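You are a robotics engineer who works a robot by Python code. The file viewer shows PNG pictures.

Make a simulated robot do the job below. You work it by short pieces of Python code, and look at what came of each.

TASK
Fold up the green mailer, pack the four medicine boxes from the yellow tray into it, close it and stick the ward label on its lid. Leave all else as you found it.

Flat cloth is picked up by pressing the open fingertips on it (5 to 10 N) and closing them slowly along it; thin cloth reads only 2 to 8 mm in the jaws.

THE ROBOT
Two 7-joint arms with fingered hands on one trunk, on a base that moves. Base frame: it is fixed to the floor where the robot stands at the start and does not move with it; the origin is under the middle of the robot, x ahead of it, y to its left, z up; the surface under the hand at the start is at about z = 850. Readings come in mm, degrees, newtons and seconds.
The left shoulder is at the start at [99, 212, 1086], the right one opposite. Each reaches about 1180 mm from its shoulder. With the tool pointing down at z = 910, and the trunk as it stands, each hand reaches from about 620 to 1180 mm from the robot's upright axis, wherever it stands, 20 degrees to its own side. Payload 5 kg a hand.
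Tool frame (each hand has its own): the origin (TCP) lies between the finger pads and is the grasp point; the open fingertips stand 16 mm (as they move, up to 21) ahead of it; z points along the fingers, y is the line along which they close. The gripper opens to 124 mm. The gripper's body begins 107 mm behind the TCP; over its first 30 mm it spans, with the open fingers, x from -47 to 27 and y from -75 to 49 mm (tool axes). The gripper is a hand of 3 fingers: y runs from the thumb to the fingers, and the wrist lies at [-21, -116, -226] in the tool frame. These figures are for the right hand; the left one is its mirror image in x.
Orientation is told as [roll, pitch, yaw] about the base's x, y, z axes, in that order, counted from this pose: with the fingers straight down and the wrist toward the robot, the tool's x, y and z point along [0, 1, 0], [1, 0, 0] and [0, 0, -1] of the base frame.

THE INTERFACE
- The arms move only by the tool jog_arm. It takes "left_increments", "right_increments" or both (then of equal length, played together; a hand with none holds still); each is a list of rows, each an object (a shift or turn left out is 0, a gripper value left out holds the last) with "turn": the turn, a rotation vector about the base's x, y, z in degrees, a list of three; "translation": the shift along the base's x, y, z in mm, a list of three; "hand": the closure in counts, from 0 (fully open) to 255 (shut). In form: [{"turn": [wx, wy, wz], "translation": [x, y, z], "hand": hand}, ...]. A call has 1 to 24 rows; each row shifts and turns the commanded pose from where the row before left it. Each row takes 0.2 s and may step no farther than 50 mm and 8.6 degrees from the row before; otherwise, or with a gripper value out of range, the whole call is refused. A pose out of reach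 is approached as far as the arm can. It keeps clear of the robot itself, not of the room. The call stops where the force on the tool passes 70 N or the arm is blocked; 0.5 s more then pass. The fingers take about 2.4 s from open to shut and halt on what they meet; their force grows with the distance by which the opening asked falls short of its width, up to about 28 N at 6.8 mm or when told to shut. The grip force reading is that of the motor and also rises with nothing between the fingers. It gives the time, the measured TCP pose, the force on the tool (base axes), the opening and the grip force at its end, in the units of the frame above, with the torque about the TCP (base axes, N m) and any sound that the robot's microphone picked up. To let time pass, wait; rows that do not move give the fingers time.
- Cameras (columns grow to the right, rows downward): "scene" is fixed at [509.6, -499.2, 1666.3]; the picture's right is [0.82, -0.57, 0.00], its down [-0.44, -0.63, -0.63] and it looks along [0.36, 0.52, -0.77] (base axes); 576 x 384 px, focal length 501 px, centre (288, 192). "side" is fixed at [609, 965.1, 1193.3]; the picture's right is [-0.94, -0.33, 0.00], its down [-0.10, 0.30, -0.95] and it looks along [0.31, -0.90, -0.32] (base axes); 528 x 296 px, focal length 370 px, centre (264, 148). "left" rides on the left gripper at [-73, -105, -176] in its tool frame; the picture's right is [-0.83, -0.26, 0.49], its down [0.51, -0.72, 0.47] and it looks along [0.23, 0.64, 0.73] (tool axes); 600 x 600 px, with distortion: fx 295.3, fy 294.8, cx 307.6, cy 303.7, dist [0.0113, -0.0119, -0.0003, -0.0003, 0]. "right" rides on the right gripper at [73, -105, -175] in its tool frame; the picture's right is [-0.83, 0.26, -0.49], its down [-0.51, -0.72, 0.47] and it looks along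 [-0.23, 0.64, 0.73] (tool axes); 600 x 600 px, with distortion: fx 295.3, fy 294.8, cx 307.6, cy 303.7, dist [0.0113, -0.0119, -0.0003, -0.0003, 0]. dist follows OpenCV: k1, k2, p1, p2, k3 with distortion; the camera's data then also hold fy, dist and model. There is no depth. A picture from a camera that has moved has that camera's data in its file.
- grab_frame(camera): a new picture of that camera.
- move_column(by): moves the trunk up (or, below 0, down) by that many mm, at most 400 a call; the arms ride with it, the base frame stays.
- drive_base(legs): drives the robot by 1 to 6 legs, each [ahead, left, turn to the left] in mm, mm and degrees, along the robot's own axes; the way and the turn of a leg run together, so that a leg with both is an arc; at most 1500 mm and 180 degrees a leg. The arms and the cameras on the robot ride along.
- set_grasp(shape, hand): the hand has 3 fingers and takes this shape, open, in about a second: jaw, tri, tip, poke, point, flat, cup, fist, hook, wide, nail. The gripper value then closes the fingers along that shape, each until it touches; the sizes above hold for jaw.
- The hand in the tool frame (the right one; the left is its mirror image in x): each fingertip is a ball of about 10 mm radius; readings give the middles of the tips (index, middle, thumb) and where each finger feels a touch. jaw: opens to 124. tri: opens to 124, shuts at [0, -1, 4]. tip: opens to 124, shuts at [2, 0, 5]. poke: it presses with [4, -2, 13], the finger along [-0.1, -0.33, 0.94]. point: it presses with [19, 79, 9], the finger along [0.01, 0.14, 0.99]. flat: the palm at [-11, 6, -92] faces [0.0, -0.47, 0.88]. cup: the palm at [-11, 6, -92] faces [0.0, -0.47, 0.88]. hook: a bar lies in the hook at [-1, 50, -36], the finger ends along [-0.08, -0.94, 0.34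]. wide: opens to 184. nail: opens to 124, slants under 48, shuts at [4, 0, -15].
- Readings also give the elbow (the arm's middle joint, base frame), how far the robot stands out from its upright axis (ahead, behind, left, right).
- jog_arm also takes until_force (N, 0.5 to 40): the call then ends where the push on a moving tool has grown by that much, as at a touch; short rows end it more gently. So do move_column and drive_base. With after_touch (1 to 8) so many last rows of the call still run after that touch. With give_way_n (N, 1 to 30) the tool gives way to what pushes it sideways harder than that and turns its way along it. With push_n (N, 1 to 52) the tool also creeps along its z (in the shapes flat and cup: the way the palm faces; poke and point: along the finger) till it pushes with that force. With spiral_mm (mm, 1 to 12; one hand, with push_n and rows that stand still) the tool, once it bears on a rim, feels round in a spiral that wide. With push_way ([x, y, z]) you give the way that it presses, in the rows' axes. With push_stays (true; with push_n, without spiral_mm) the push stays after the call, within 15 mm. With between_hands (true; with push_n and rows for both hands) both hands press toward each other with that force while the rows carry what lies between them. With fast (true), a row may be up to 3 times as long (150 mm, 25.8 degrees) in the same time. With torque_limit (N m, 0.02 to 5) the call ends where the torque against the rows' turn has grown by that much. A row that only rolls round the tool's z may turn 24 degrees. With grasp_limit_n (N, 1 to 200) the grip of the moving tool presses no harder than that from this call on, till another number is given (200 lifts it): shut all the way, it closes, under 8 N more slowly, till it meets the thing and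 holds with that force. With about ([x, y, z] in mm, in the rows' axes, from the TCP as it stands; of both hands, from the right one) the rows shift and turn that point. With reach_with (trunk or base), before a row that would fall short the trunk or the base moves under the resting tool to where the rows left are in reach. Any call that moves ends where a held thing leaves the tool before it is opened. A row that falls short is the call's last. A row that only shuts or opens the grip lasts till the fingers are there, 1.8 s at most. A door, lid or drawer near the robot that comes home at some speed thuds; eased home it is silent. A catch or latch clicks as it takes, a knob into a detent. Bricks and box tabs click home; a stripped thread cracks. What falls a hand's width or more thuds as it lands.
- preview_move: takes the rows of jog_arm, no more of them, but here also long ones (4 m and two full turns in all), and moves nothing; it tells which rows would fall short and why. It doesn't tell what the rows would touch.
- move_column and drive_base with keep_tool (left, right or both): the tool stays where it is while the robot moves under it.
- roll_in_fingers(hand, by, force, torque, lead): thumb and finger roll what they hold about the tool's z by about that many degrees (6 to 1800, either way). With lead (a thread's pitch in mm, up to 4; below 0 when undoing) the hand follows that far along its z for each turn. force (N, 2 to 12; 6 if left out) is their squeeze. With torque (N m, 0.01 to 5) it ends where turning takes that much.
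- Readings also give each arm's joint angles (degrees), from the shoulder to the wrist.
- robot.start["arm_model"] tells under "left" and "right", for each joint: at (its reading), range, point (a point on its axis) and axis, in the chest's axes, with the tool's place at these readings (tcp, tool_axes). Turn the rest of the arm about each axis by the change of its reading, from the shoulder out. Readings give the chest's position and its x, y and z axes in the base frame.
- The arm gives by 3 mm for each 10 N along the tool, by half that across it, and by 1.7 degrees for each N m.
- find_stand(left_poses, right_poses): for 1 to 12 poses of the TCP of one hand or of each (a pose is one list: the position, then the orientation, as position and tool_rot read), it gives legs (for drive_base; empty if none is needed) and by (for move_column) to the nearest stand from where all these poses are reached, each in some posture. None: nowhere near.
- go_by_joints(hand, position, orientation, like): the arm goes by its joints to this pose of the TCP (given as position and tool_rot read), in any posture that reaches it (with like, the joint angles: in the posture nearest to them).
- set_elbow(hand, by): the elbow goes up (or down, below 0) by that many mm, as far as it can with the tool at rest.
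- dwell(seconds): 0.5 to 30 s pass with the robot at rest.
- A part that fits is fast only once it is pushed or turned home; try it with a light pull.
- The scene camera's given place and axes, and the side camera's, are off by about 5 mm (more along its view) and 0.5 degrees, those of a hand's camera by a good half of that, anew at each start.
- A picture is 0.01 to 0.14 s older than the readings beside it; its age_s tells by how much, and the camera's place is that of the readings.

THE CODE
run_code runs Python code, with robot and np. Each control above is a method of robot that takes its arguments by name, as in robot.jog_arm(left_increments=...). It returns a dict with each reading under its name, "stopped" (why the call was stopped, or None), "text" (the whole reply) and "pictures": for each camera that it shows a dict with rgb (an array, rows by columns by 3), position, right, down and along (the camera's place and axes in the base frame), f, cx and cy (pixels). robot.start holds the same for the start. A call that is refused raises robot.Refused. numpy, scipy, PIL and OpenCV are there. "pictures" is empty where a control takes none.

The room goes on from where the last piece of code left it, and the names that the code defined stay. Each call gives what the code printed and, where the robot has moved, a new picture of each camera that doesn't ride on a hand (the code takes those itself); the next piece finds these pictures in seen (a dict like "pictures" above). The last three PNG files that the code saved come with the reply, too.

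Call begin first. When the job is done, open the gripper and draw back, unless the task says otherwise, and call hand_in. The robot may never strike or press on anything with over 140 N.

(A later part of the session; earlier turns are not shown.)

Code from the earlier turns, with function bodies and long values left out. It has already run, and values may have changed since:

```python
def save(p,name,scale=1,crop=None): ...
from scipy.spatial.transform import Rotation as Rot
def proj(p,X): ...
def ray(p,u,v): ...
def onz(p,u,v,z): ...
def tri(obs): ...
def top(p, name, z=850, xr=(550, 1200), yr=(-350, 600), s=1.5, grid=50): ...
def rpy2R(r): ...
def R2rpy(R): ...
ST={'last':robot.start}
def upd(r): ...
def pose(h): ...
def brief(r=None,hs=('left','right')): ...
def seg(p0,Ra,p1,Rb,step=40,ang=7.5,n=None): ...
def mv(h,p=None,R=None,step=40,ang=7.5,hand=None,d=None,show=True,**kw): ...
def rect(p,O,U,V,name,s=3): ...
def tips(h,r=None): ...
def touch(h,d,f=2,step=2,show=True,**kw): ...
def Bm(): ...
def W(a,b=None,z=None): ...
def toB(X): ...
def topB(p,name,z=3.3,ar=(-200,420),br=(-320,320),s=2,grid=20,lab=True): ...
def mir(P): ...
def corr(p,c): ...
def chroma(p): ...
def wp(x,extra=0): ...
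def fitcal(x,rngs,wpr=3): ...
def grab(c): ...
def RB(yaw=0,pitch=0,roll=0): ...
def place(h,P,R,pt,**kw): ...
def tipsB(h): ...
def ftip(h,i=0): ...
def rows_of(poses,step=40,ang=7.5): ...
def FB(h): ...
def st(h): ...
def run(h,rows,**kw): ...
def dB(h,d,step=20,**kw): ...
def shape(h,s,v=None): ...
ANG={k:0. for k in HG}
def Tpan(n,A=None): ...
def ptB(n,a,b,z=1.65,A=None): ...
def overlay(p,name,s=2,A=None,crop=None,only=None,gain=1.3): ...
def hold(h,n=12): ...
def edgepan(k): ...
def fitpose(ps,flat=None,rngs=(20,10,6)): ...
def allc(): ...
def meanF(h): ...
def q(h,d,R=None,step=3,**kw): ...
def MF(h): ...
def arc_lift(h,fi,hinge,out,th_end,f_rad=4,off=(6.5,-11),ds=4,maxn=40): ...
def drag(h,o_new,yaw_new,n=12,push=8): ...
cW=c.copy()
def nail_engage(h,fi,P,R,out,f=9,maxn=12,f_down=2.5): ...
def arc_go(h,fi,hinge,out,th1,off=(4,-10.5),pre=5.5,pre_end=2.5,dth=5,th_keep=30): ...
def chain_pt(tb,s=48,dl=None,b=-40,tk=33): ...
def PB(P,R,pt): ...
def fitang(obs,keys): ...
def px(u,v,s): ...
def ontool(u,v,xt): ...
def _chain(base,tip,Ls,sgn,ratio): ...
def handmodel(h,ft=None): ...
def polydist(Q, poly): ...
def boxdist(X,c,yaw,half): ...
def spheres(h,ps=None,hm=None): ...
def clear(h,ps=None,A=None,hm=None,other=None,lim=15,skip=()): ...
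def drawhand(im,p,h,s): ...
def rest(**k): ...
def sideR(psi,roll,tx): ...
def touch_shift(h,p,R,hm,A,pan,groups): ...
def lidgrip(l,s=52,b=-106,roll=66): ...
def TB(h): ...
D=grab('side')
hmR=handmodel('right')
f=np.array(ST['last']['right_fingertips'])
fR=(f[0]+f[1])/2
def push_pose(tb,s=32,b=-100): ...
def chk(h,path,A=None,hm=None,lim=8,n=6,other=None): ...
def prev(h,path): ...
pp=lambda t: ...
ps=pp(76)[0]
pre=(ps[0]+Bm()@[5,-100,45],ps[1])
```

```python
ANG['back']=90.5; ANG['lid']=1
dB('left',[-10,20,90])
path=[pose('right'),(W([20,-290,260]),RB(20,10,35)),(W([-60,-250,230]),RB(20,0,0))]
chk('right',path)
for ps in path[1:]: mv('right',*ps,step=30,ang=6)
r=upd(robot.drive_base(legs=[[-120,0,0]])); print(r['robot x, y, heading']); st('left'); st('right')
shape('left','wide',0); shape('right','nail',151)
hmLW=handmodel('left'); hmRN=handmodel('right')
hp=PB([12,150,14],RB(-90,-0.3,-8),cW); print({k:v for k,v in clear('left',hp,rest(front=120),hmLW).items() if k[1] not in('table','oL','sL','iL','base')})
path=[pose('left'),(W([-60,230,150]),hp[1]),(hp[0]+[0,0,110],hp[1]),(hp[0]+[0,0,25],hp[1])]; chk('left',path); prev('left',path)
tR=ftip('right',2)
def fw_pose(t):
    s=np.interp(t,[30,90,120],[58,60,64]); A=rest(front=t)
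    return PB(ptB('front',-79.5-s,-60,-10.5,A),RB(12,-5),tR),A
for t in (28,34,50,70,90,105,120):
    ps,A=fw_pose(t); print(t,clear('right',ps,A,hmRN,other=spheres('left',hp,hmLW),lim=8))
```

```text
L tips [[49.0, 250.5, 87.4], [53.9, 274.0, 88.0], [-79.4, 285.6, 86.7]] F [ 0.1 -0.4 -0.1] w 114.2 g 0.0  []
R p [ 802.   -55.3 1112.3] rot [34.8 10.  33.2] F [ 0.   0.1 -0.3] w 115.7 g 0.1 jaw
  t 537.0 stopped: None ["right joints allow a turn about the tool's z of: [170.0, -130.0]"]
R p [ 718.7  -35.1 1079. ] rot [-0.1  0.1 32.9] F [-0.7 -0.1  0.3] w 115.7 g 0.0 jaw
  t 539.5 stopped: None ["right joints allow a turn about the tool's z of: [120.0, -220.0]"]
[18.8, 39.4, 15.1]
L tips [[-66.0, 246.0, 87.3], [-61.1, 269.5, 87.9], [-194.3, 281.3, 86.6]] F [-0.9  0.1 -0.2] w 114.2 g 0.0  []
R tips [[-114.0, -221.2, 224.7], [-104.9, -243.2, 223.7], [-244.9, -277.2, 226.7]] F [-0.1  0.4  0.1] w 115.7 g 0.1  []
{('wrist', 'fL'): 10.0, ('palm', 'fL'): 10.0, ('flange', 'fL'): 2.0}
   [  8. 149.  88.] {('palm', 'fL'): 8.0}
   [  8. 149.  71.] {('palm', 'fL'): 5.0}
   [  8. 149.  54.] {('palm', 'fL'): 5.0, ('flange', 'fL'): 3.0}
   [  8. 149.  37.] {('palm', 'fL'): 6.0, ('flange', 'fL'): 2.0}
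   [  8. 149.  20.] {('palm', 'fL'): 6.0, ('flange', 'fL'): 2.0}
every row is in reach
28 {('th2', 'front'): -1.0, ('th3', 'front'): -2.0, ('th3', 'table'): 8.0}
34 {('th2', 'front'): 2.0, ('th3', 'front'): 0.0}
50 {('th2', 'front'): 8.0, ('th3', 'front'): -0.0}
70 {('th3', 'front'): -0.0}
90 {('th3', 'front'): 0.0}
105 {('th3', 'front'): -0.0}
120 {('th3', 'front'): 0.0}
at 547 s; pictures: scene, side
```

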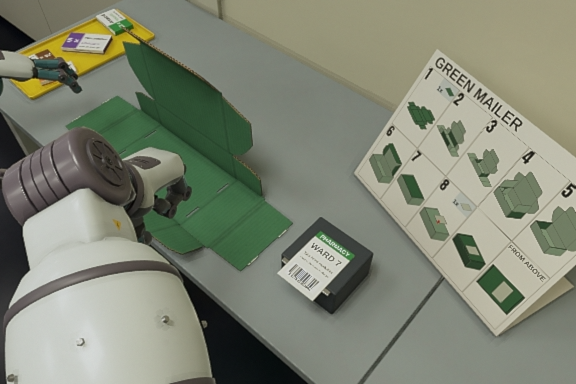

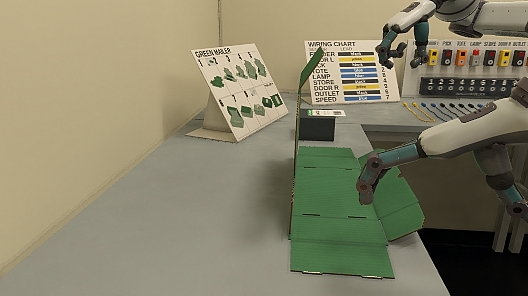

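```python
for rl in (0,6):
    hp=PB([16,155,14],RB(-90,-0.3,rl),cW); print(rl,{k:v for k,v in clear('left',hp,rest(front=120),hmLW,lim=25).items() if k[1] not in('table','oL','sL','iL','base')})
hp=PB([16,155,14],RB(-90,-0.3,4),cW)
for ps in [(W([-40,230,150]),hp[1]),(hp[0]+[0,0,100],hp[1]),(hp[0]+[0,0,10],hp[1])]: mv('left',*ps,step=30,show=False)
dB('left',[0,0,-18],step=1.5,until_force=4); hold('left',25)
fitpose(allc(),flat=['iL','iR'],rngs=(10,5))
ps=fw_pose(30)[0]; pre=(ps[0]+Bm()@[-40,0,0],ps[1]); pre2=(pre[0]+[0,0,70],ps[1])
path=[pose('right'),pre2,pre]; chk('right',path); 
if prev('right',path+[ps,fw_pose(75)[0],fw_pose(118)[0]]):
    mv('right',*pre2); mv('right',*pre,step=15); st('right')
    overlay(grab('right'),'a.png',2); overlay(grab('left'),'b.png',2)
```

```text
0 {('wrist', 'fL'): 23.0, ('palm', 'fL'): 21.0, ('flange', 'fL'): 17.0}
6 {}
L tips [[7.0, 52.1, 13.0], [32.3, 51.3, 13.5], [14.9, 255.8, 13.3]] F [ 0.4 -0.4  2.4] w 183.9 g 0.0 STOP stopped in row 11 (left hand): the force on the tool changed by as muc ['left_touch: [-, [9.9, 106.6, -8.5], [-0.1, -102.8, -9.7]]']
L tips [[7.3, 52.1, 12.9], [31.3, 50.0, 14.2], [16.6, 257.5, 11.3]] F [-1.7  2.9 26.3] w 183.9 g 0.0  ['left_touch: [[-8.7, 101.1, -11.5], [9.4, 108.8, -9.2], [-1.2, -104.1, -11.9]]']
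pose [720.5  224.98  13.14] [23, 20, 22, 31] med 0.28
   [-140.  -54.   23.] {('mid2', 'front'): 5.0, ('mid3', 'front'): 6.0, ('idx3', 'front'): 2.0}
   [-140.  -54.    9.] {('mid2', 'front'): -7.0, ('idx2', 'front'): 7.0, ('mid3', 'front'): -6.0, ('idx3', 'front'): -9.0}
every row is in reach
R p [597.9 141.6 926.6] rot [ 0.3 -4.9 25.4] F [-0.2  1.  -0.9] w 50.8 g 0.1 nail
  t 560.4 stopped: None ["right joints allow a turn about the tool's z of: [80.0, -250.0]"]
R p [598.2 140.3 862.2] rot [ 0.1 -5.1 24.9] F [ 0.8 -1.   2.6] w 50.8 g 0.1 nail
  t 561.9 stopped: None ["right joints allow a turn about the tool's z of: [80.0, -250.0]"]
R tips [[-106.2, -45.0, 28.4], [-144.5, -69.6, 67.9], [-175.2, -59.5, 23.4]] F [ 0.6 -1.2  2.6] w 50.8 g 0.1  ['left_touch: [-, [10.3, 106.4, -8.8], [-0.6, -103.7, -11.8]]', 'right_touch: [[6.6, 31.3, -2.0], -, -]']
at 562 s; pictures: scene, side, a.png, b.png
```

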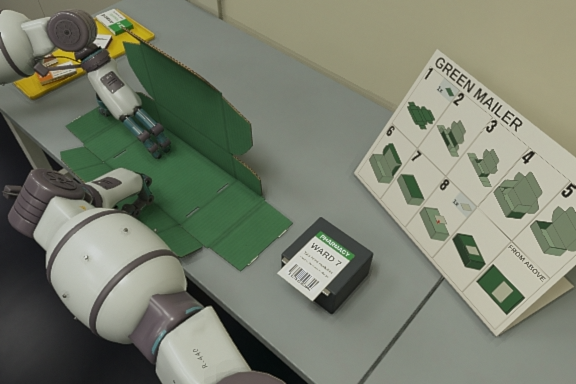

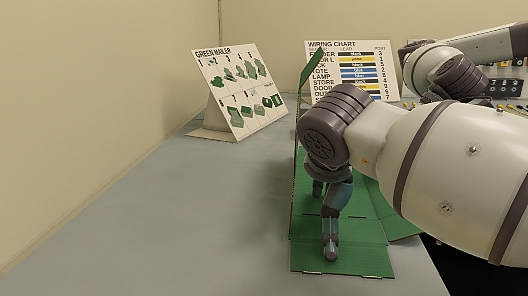

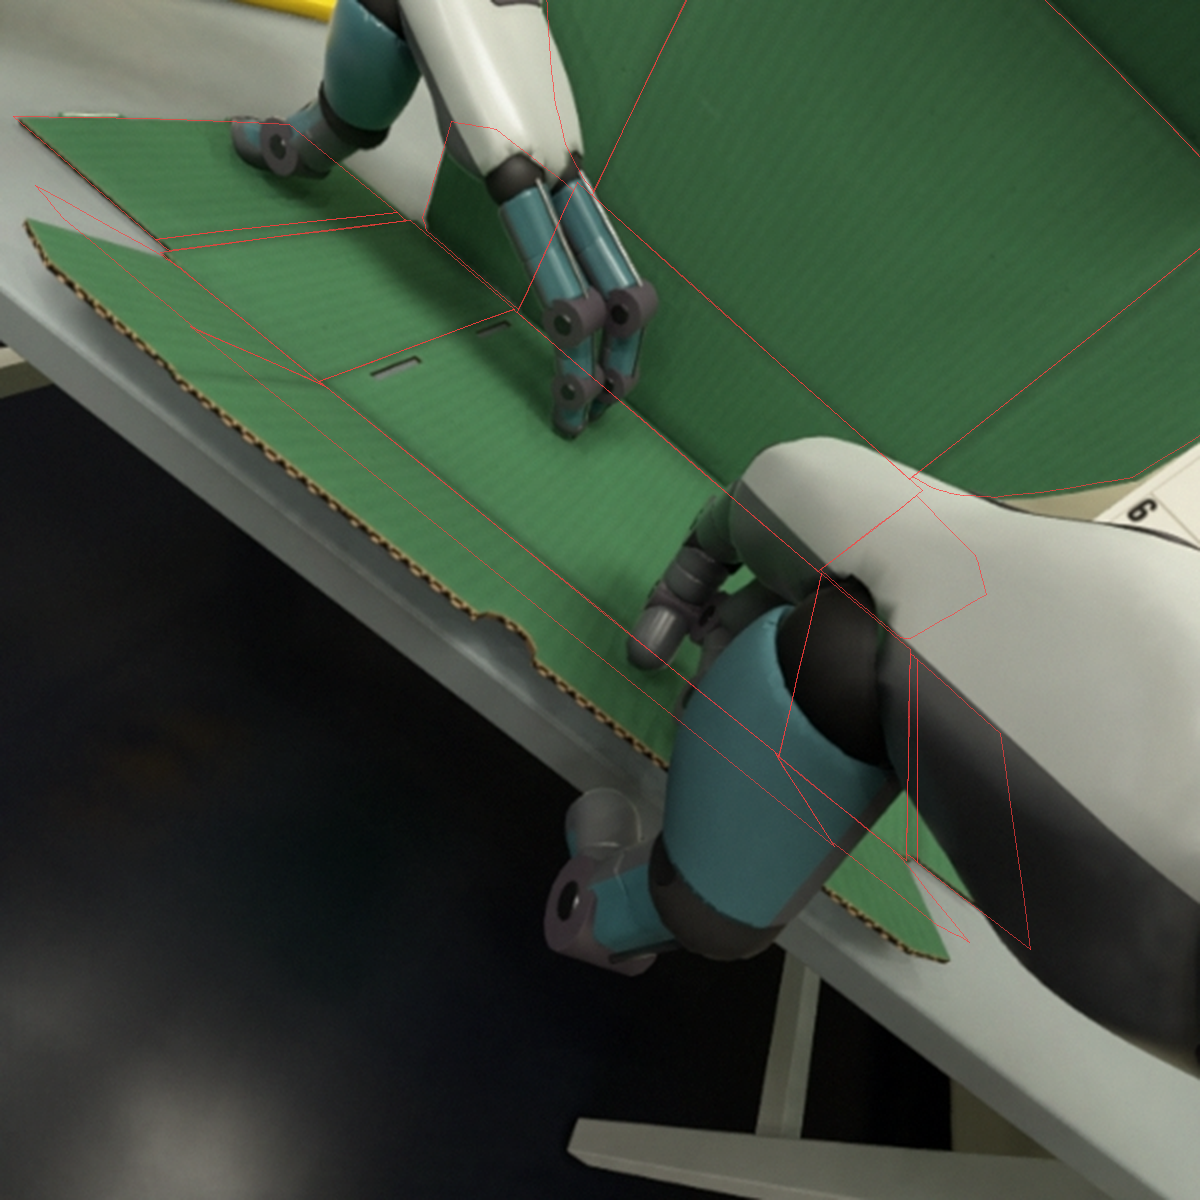

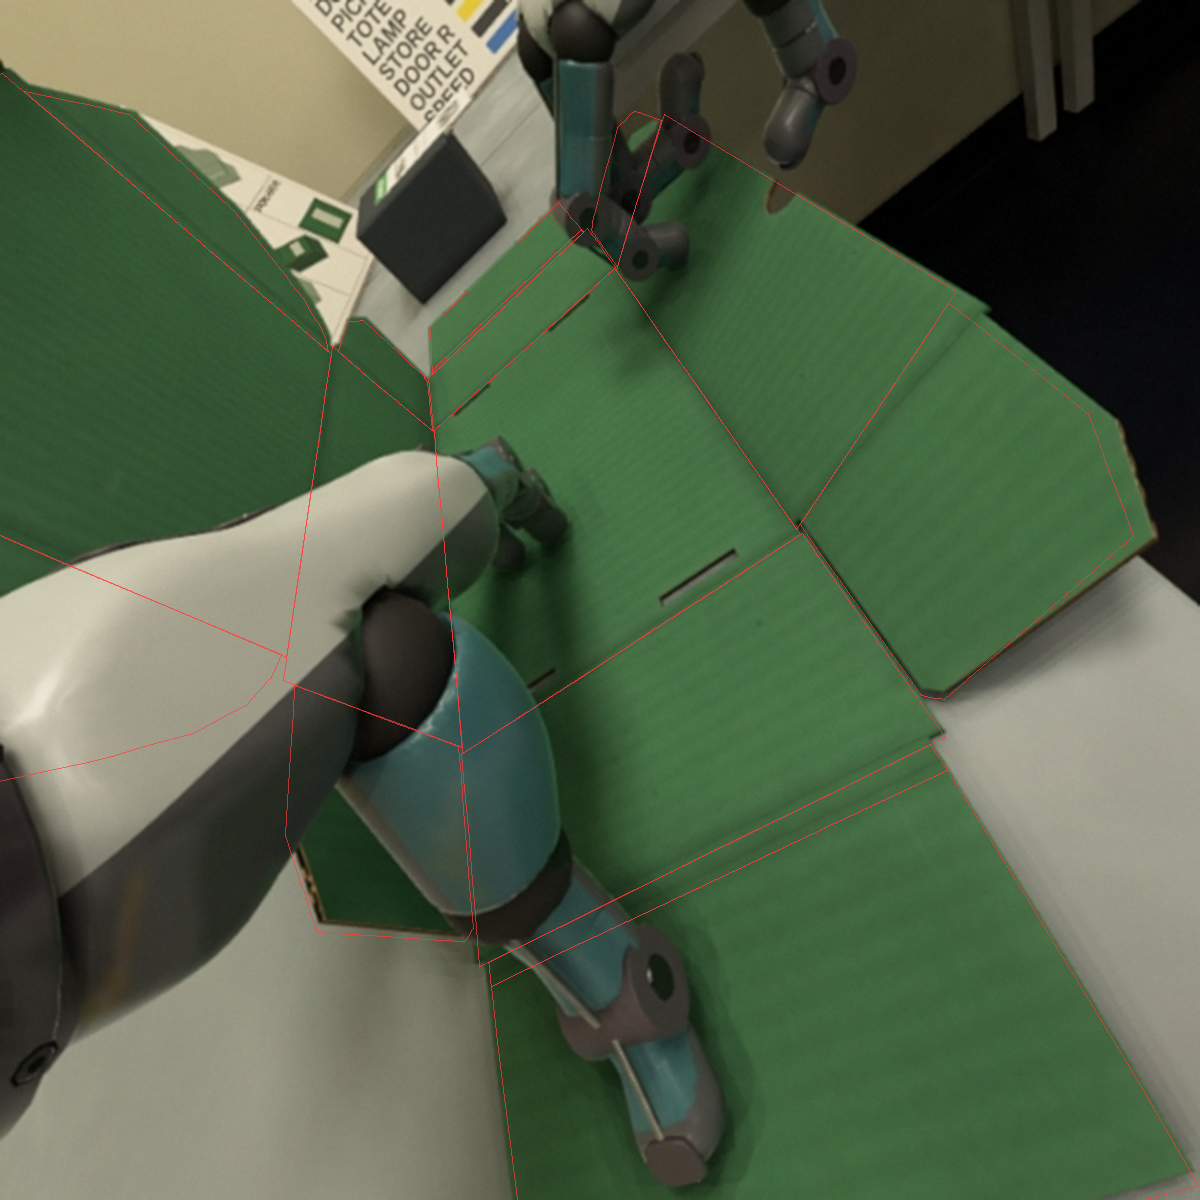

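```python
mv('right',*fw_pose(31)[0],step=6); st('right')
run('right',rows_of([fw_pose(t)[0] for t in np.linspace(31,120,20)])+[{}]*3); st('right'); print(MF('right'))
overlay(grab('left'),'b.png',2,A=rest(front=120))
run('right',rows_of([fw_pose(t)[0] for t in np.linspace(120,78,10)])+[{}]*3); st('right')
dB('right',[-5,0,50])
ANG['front']=92
overlay(grab('left'),'a.png',2); overlay(grab('scene'),'c.png',4,crop=(30,0,320,280))
```

```text
R p [635.1 150.2 858.5] rot [-0.1 -4.8 24.8] F [0.5 0.2 0.4] w 50.8 g 0.1 nail
  t 563.8 stopped: None ["right joints allow a turn about the tool's z of: [90.0, -240.0]"]
R tips [[-67.6, -43.6, 23.4], [-106.1, -68.1, 64.3], [-137.0, -58.1, 19.8]] F [0.5 0.1 0.4] w 50.8 g 0.1  ['left_touch: [-, [9.4, 105.6, -7.8], [-1.0, -104.3, -12.3]]']
R tips [[9.9, -42.3, 67.9], [-28.7, -66.9, 108.8], [-59.5, -57.0, 64.3]] F [-3.8  0.8  1.1] w 50.7 g 0.0  ['left_touch: [-, [10.8, 106.7, -7.3], [-0.2, -103.4, -11.0]]', 'right_touch: [-, -, [-2.9, -28.1, -3.3]]']
[-4.14750921  0.75257381  0.36      ]
R tips [[-34.6, -42.6, 59.6], [-73.1, -67.2, 100.5], [-103.9, -57.3, 56.0]] F [-0.1 -0.8  0.8] w 50.7 g 0.1  ['left_touch: [-, [10.6, 105.3, -7.2], [-1.5, -103.0, -12.0]]']
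R tips [[-40.0, -42.0, 110.7], [-78.5, -66.6, 151.6], [-109.3, -56.8, 107.1]] F [-0.1  0.2  0.9] w 50.7 g 0.1  ['left_touch: [-, [10.0, 106.4, -8.3], [-1.1, -103.6, -12.2]]']
at 572 s; pictures: scene, side, b.png, a.png, c.png
```

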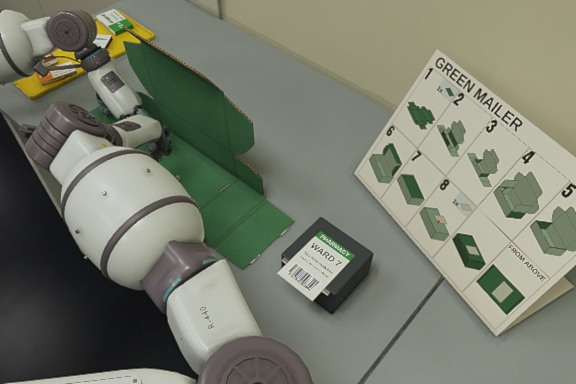

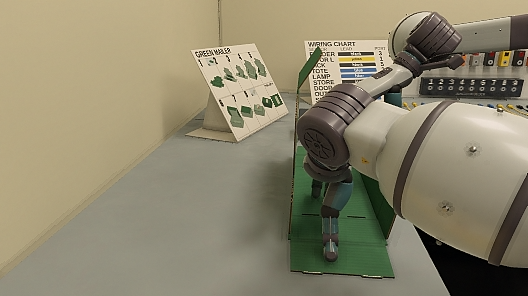

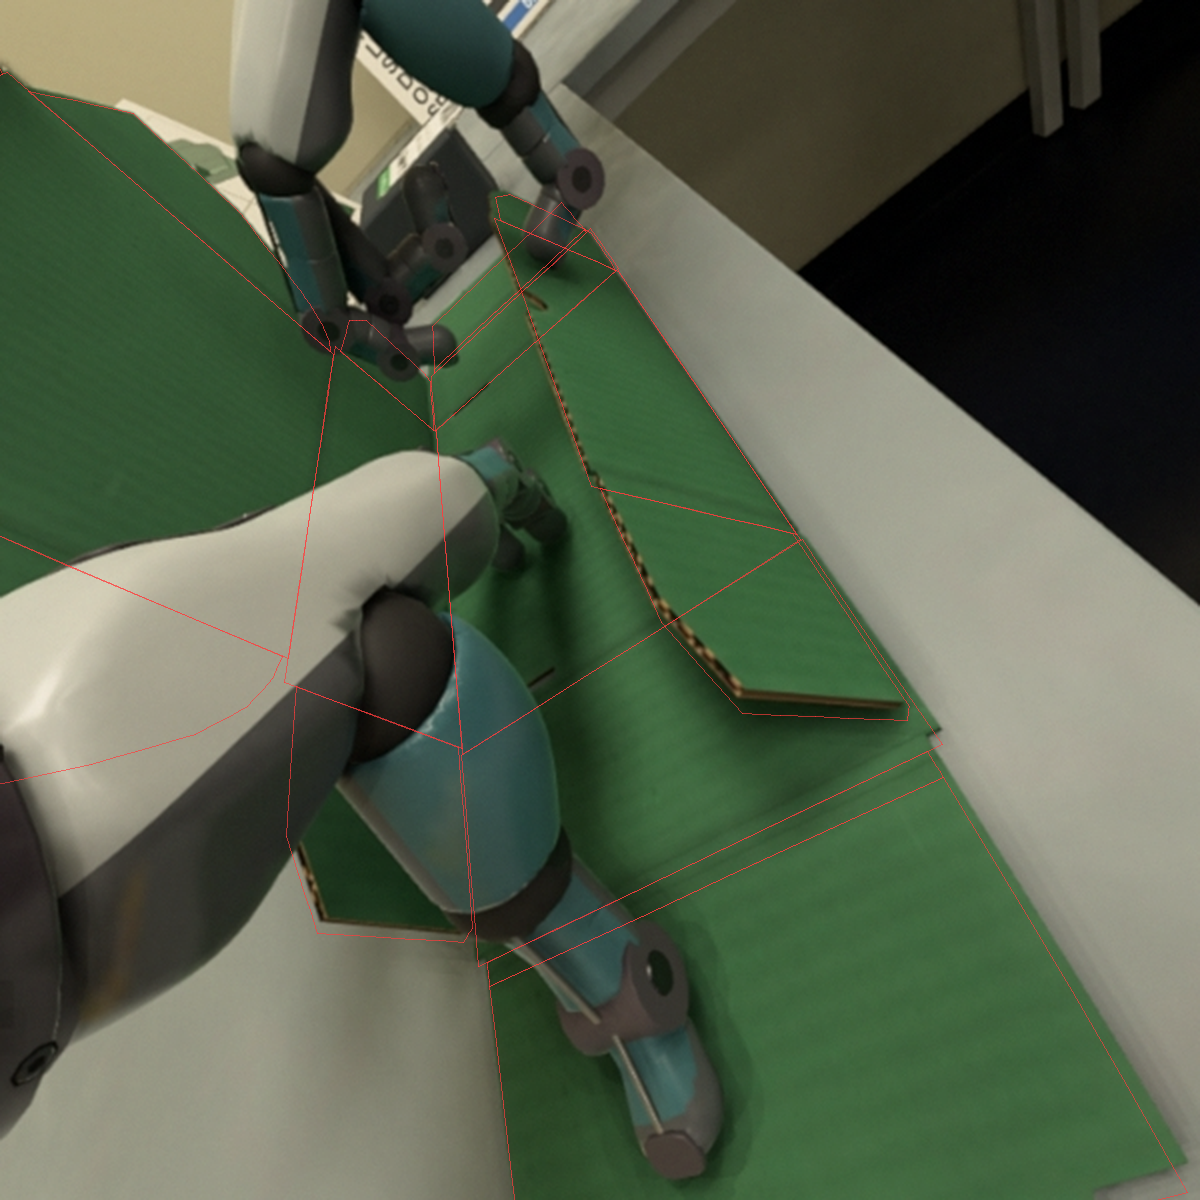

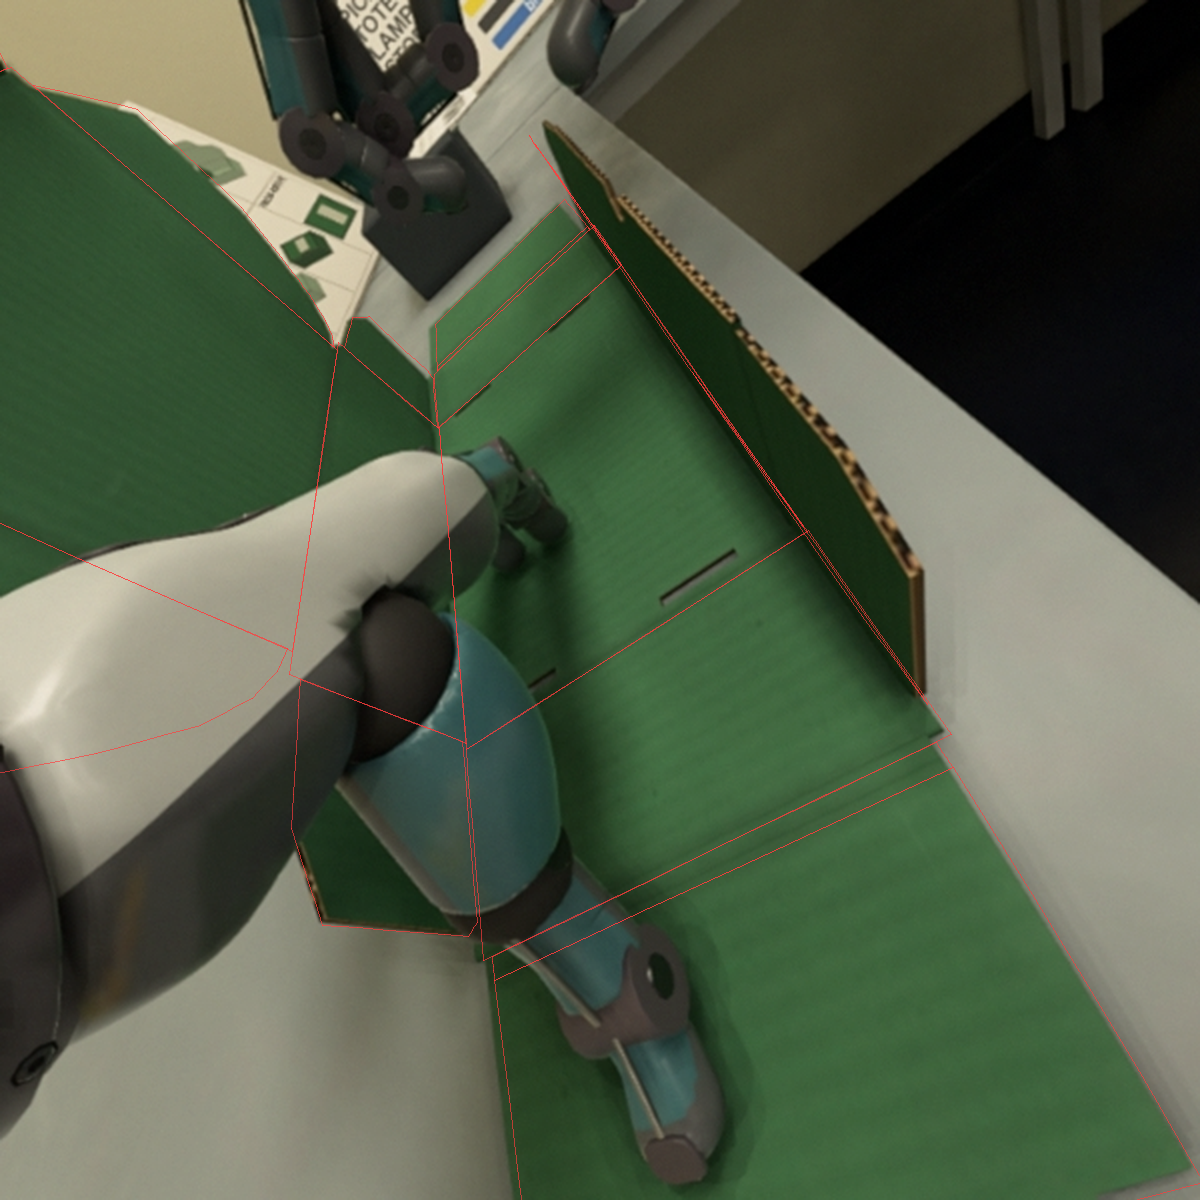

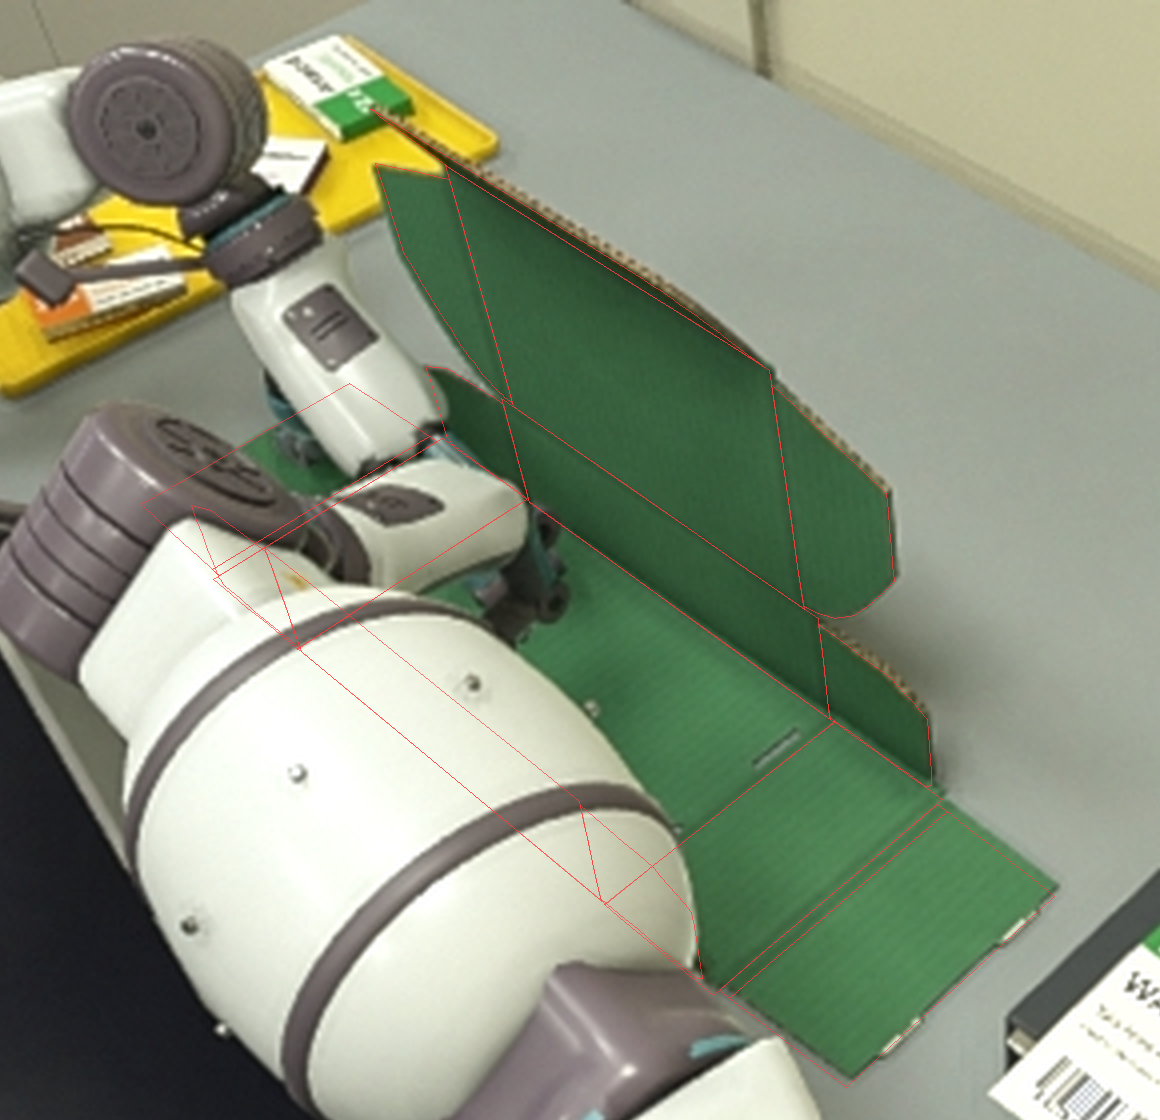

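```python
fitpose(allc(),flat=['iL','iR'],rngs=(10,5))
Lp=grab('left'); fitang([(Lp,*px(915,572,2),'eFL',-139,199.5),(Lp,*px(547,124,2),'eFR',-139,-199.5),(Lp,*px(736,320,2),'front',-157,124.5)],['front'])
ps,A=fw_pose(133); print(clear('right',ps,A,hmRN,other=spheres('left'),lim=10),{k:v for k,v in clear('left',None,A,lim=15).items() if k[1] not in('table','oL','sL','iL','base')})
mv('right',*fw_pose(74)[0],step=12); st('right')
run('right',rows_of([fw_pose(t)[0] for t in np.linspace(74,133,14)])+[{}]*5); st('right'); print(MF('right'))
run('right',rows_of([fw_pose(t)[0] for t in np.linspace(133,80,10)])+[{}]*3); st('right')
dB('right',[-5,0,50]); dB('right',[-20,-170,40],step=30)
ANG['front']=91
overlay(grab('left'),'a.png',2); overlay(grab('right'),'c.png',2)
```

```text
pose [723.4  224.06  13.61] [21, 23, 22, 17] med 0.3
{'front': np.float64(79.5)} [1.3 1.5 0.4 6.1 1.1 1.2]
{('th3', 'front'): 0.0, ('idx2', 'lid'): 8.0, ('idx1', 'lid'): 8.0} {('idx2', 'front'): 15.0, ('idx1', 'front'): 15.0}
R p [666.7 154.1 894.7] rot [ 0.  -4.9 25.5] F [ 0.2 -0.5 -0.1] w 50.7 g 0.0 nail
  t 574.0 stopped: None ["right joints allow a turn about the tool's z of: [100.0, -240.0]"]
R tips [[-39.1, -44.7, 59.6], [-77.5, -69.5, 100.4], [-108.4, -59.5, 56.0]] F [ 0.1 -0.5 -0.1] w 50.7 g 0.0  ['left_touch: [-, [10.0, 106.9, -8.3], [-0.5, -102.4, -11.2]]']
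R tips [[21.6, -43.6, 60.8], [-16.6, -68.7, 101.6], [-47.4, -60.4, 58.3]] F [-4.5  0.1  2.4] w 50.7 g 0.0  ['left_touch: [-, [9.3, 106.5, -8.3], [-1.0, -102.4, -11.6]]', 'right_touch: [-, -, [-3.7, -29.3, -3.1]]']
[-5.12967956  0.31620813  1.72      ]
R tips [[-33.6, -43.7, 60.4], [-71.9, -68.8, 101.2], [-102.2, -59.8, 56.3]] F [-0.5  0.5  0.3] w 50.7 g 0.0  ['left_touch: [-, [10.1, 107.1, -7.9], [-1.1, -103.0, -11.6]]']
R tips [[-38.2, -45.7, 111.8], [-76.5, -70.8, 152.5], [-106.7, -61.8, 107.6]] F [0.2 0.8 1.1] w 50.7 g 0.0  ['left_touch: [-, [9.8, 106.2, -7.6], [-1.1, -102.7, -12.5]]']
R tips [[-60.4, -214.3, 154.1], [-98.8, -239.3, 194.8], [-128.9, -230.4, 149.7]] F [-0.1  0.8 -1.3] w 50.7 g 0.0  ['left_touch: [-, [10.0, 106.6, -7.7], [-1.3, -103.3, -11.5]]']
at 583 s; pictures: scene, side, a.png, c.png
```

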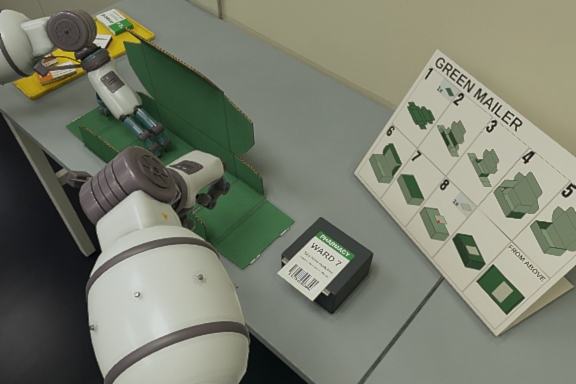

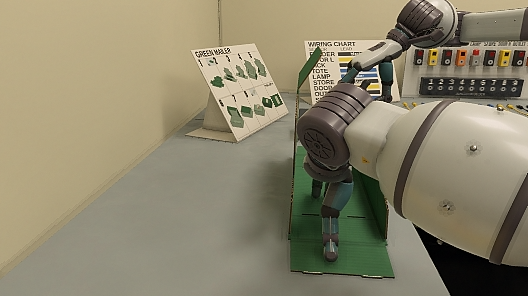

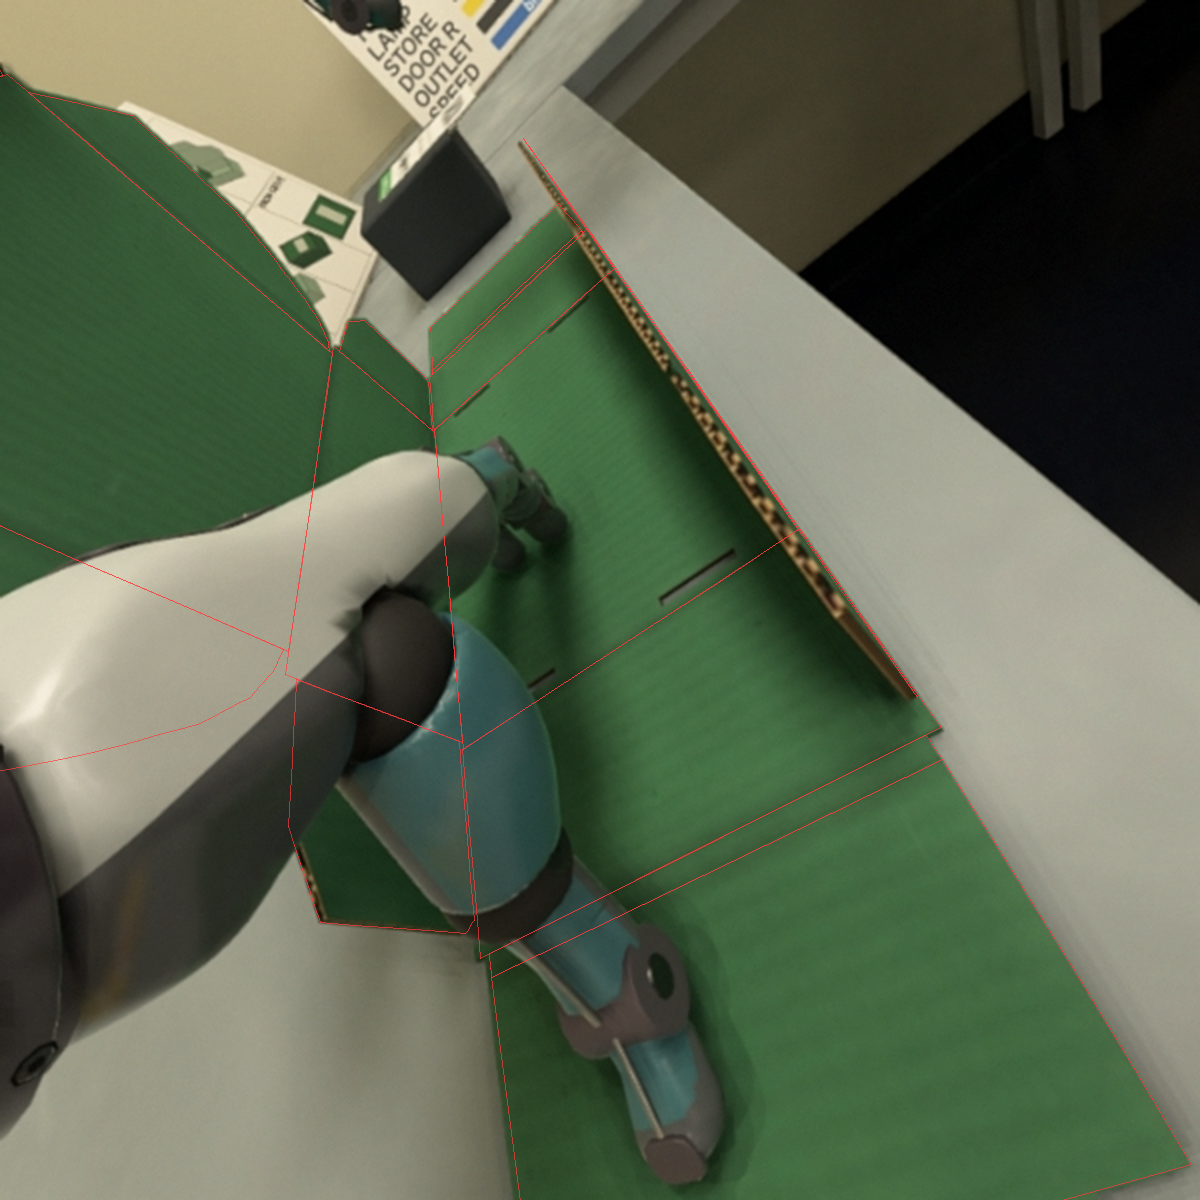

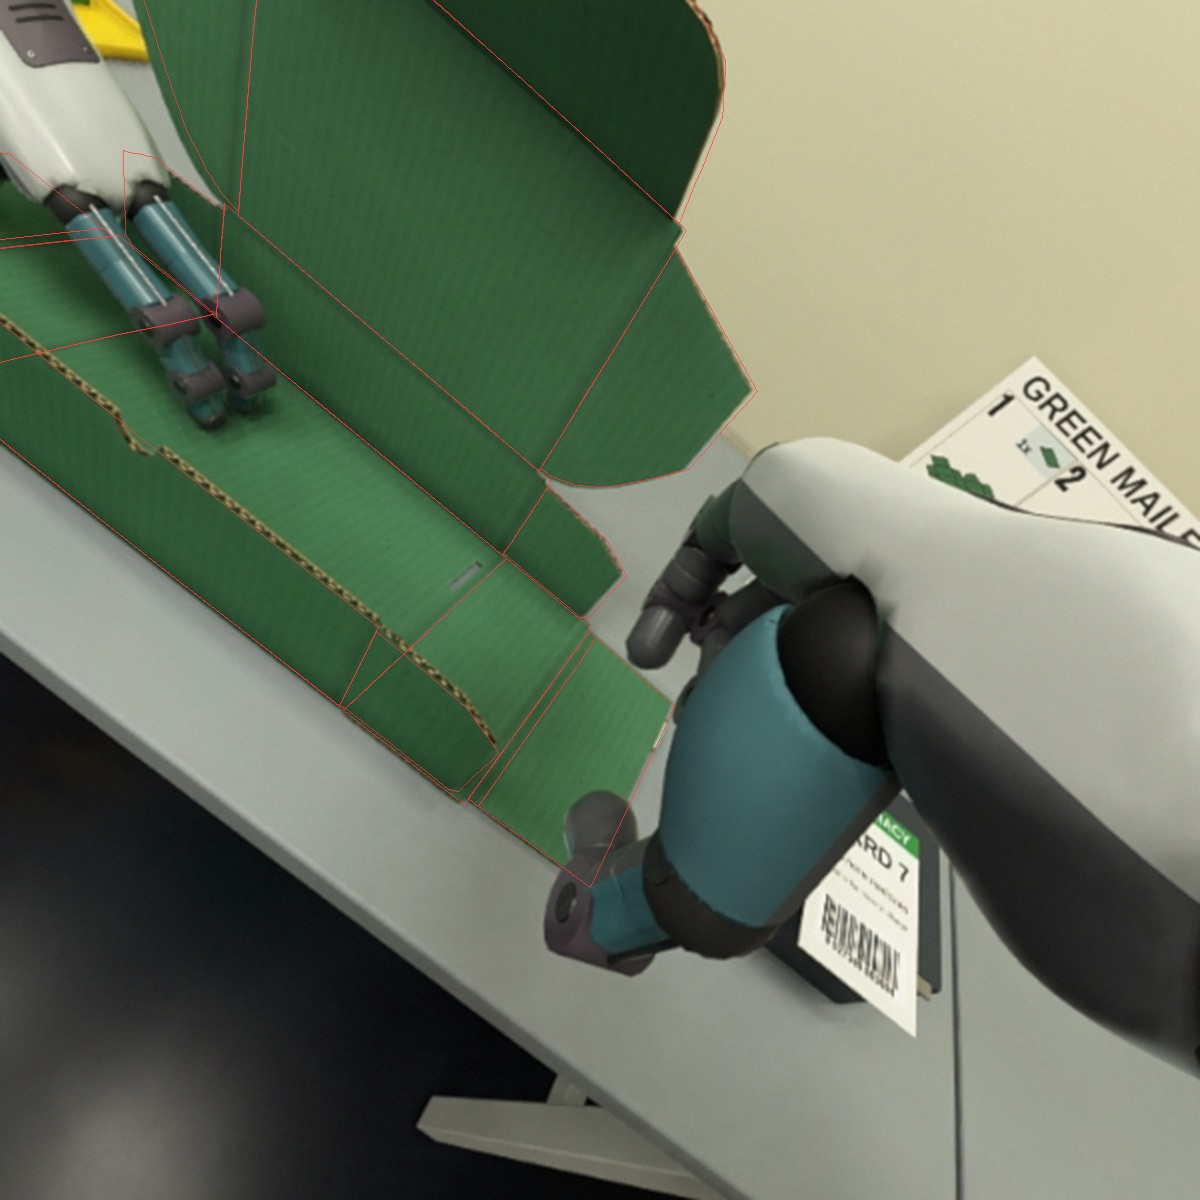

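```python
ANG['front']=92.5
shape('right','poke'); hmRP=handmodel('right'); tP=ftip('right',0); print(ST['last']['right_fingertips'])
def ear_pose(n,t,R,tp,s=58,hz=46,off=11):
    A=rest(**{n:t}); sa=-1 if n[1]=='F' else 1; sb=1 if n[2]=='L' else -1
    return PB(ptB(n,sa*(79.5+hz),sb*(124.5+s),1.65-off,A),R,tp),A
for n in ('eFR','eBR'):
  for yw,pt in [(70,-15),(90,-25),(90,-35),(100,-30)]:
    worst={}
    for t in (-12,0,20,40,60,80,100,125):
        ps,A=ear_pose(n,t,RB(yw,pt),tP); 
        if t<0: A=rest()
        for k,v in clear('right',ps,A,hmRP,other=spheres('left'),lim=8,skip=[('idx3',n)]).items(): worst[k]=min(worst.get(k,(99,0)),(v,t))
    print(n,yw,pt,worst)
```

```text
[[3.9, 3.8, 4.5], [-13.3, -4.0, -49.8], [12.9, -0.9, -46.5]]
eFR 70 -15 {('mid2', 'eFR'): (6.0, -12), ('idx2', 'eFR'): (-12.0, 60), ('mid3', 'eFR'): (7.0, 0)}
eFR 90 -25 {('mid2', 'eFR'): (5.0, -12), ('mid3', 'eFR'): (6.0, -12), ('idx2', 'eFR'): (-9.0, 100)}
eFR 90 -35 {('mid2', 'eFR'): (6.0, -12), ('mid3', 'eFR'): (7.0, -12), ('idx2', 'eFR'): (-6.0, 125)}
eFR 100 -30 {('mid2', 'eFR'): (4.0, -12), ('mid3', 'eFR'): (5.0, -12), ('idx2', 'eFR'): (-7.0, 100)}
eBR 70 -15 {('th2', 'eBR'): (4.0, -12), ('th3', 'eBR'): (5.0, -12), ('palm', 'fR'): (-12.0, 40), ('idx2', 'eBR'): (-12.0, 100), ('idx2', 'fR'): (-1.0, 20), ('idx1', 'fR'): (-9.0, 20), ('mid2', 'fR'): (-10.0, 40), ('mid1', 'fR'): (-12.0, 40), ('mid2', 'eBR'): (2.0, 125), ('mid3', 'eBR'): (3.0, 125)}
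eBR 90 -25 {('idx1', 'fR'): (-4.0, 0), ('palm', 'fR'): (-9.0, 40), ('idx2', 'eBR'): (-9.0, 80), ('idx2', 'fR'): (6.0, 0), ('mid2', 'fR'): (-3.0, 40), ('mid1', 'fR'): (-5.0, 40), ('mid2', 'eBR'): (1.0, 125), ('mid3', 'eBR'): (2.0, 125)}
eBR 90 -35 {('idx2', 'eBR'): (-5.0, 40), ('mid2', 'fR'): (0.0, 40), ('mid1', 'fR'): (-1.0, 40), ('palm', 'fR'): (6.0, 40), ('mid2', 'eBR'): (3.0, 125), ('mid3', 'eBR'): (4.0, 125)}
eBR 100 -30 {('idx2', 'eBR'): (-7.0, 60), ('idx1', 'fR'): (1.0, 20), ('palm', 'fR'): (-9.0, 125), ('mid2', 'fR'): (-3.0, 20), ('mid1', 'fR'): (-6.0, 40), ('mid2', 'eBR'): (-1.0, 125), ('mid3', 'eBR'): (0.0, 125)}
at 585 s; pictures: scene, side
```

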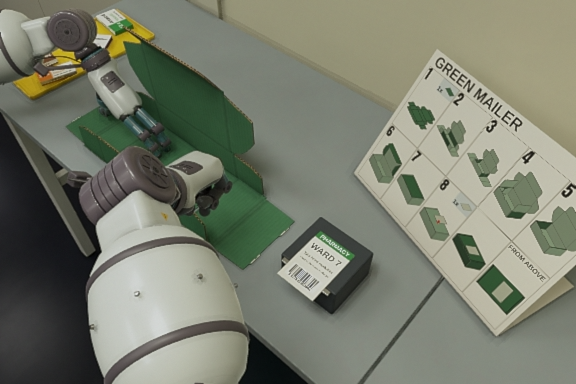

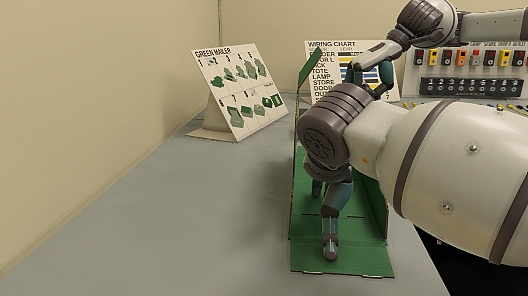

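```python
shape('right','point'); hmRP=handmodel('right'); tP=ftip('right',0); print(ST['last']['right_fingertips'])
for n in ('eFR','eBR'):
  for yw,pt in [(70,-10),(90,-10),(90,-20),(100,-15)]:
    worst={}
    for t in (-12,0,20,40,60,80,100,125):
        ps,A=ear_pose(n,t,RB(yw,pt),tP,hz=44); 
        if t<0: A=rest()
        for k,v in clear('right',ps,A,hmRP,other=spheres('left'),lim=8,skip=[('idx3',n)]).items(): worst[k]=min(worst.get(k,(99,0)),(v,t))
    print(n,yw,pt,worst)
```

```text
[[19.8, 82.8, -1.9], [-15.1, -8.9, -63.4], [23.6, 38.7, -32.9]]
eFR 70 -10 {('idx2', 'eFR'): (-4.0, 0)}
eFR 90 -10 {('idx2', 'eFR'): (-4.0, 0)}
eFR 90 -20 {('idx2', 'eFR'): (-4.0, 0), ('th1', 'disp'): (7.0, 20)}
eFR 100 -15 {('idx2', 'eFR'): (-4.0, 0)}
eBR 70 -10 {('idx2', 'eBR'): (-4.0, 125)}
eBR 90 -10 {('idx2', 'eBR'): (-5.0, 125), ('palm', 'fR'): (-3.0, 125), ('mid1', 'fR'): (5.0, 125)}
eBR 90 -20 {('idx2', 'eBR'): (-2.0, 125), ('palm', 'fR'): (1.0, 125), ('mid1', 'fR'): (5.0, 125)}
eBR 100 -15 {('idx2', 'eBR'): (-4.0, 125), ('palm', 'fR'): (-15.0, 125), ('mid1', 'fR'): (-5.0, 125)}
at 587 s; pictures: scene, side
```

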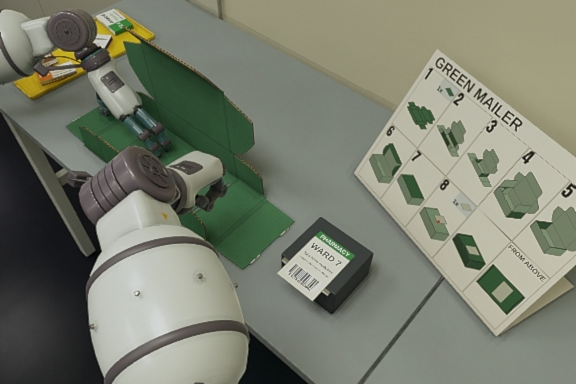

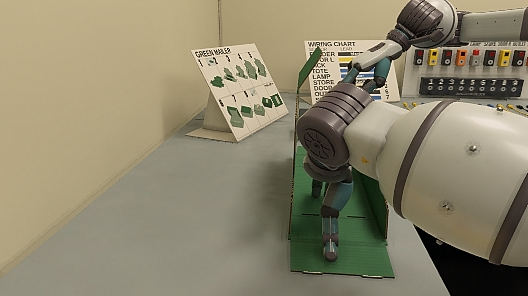

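```python
def ear_fold(h,n,R,t0,t1,tback,s=58,hz=44,up=60,off=12.5,pic=None):
    tp=ftip(h,0); hm=handmodel(h); P=lambda t: ear_pose(n,t,R,tp,s=s,hz=hz,off=off)[0]
    ps=P(t0); pre=(ps[0]+[0,0,up],R)
    path=[pose(h),pre,ps]; chk(h,path,hm=hm,lim=3)
    if not prev(h,path+[P((t0+t1)/2),P(t1)]): return
    mv(h,*pre,show=False); r=mv(h,*ps,step=10,until_force=3,show=False); st(h)
    if r['stopped']: return
    run(h,rows_of([P(t) for t in np.linspace(t0,t1,int((t1-t0)/8)+2)])+[{}]*4); st(h); print(np.round(MF(h),1))
    if pic: overlay(grab(h),pic,1.7,A=rest(**{n:t1}))
    run(h,rows_of([P(t) for t in np.linspace(t1,tback,7)])+[{}]*2); st(h)
Re=RB(72,-15)
mv('right',W([-110,-260,150]),Re)
ear_fold('right','eFR',Re,-14,120,62,pic='b.png')
dB('right',[0,-35,50])
ANG['eFR']=85
overlay(grab('left'),'a.png',2); overlay(grab('right'),'c.png',2)
```

```text
R p [ 679.   -54.  1001.5] rot [  0.  -15.1  85.6] F [0.7 0.4 0.1] w 118.8 g 0.2 point
  t 588.9 stopped: None ["right joints allow a turn about the tool's z of: [180.0, -160.0]"]
every row is in reach
R tips [[-103.8, -177.7, 44.9], [-104.2, -283.7, 89.1], [-123.0, -220.8, 65.2]] F [-0.5  0.1  0.3] w 118.8 g 0.1  ['left_touch: [-, [9.3, 107.8, -8.0], [-0.9, -101.9, -12.1]]']
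R tips [[-20.3, -104.9, 42.6], [-19.7, -211.7, 87.5], [-38.4, -148.9, 63.2]] F [ 3.1 -0.2  1.1] w 118.8 g 0.0  ['left_touch: [-, [8.7, 107.2, -8.7], [-1.8, -103.5, -11.4]]', 'right_touch: [[25.7, 84.9, 6.9], -, -]']
[ 1.1 -0.5  0.9]
R tips [[-33.0, -162.6, 42.8], [-32.7, -268.2, 87.2], [-51.5, -205.4, 62.8]] F [ 0.5 -0.1 -0.4] w 118.8 g 0.0  ['left_touch: [-, [9.8, 108.0, -7.6], [0.3, -102.8, -12.2]]']
R tips [[-32.1, -197.4, 92.5], [-31.3, -303.0, 136.9], [-50.3, -240.3, 112.5]] F [-0.7  1.  -0.5] w 118.8 g 0.1  ['left_touch: [-, [10.1, 107.0, -9.0], [-0.6, -102.1, -12.7]]']
at 600 s; pictures: scene, side, b.png, a.png, c.png
```

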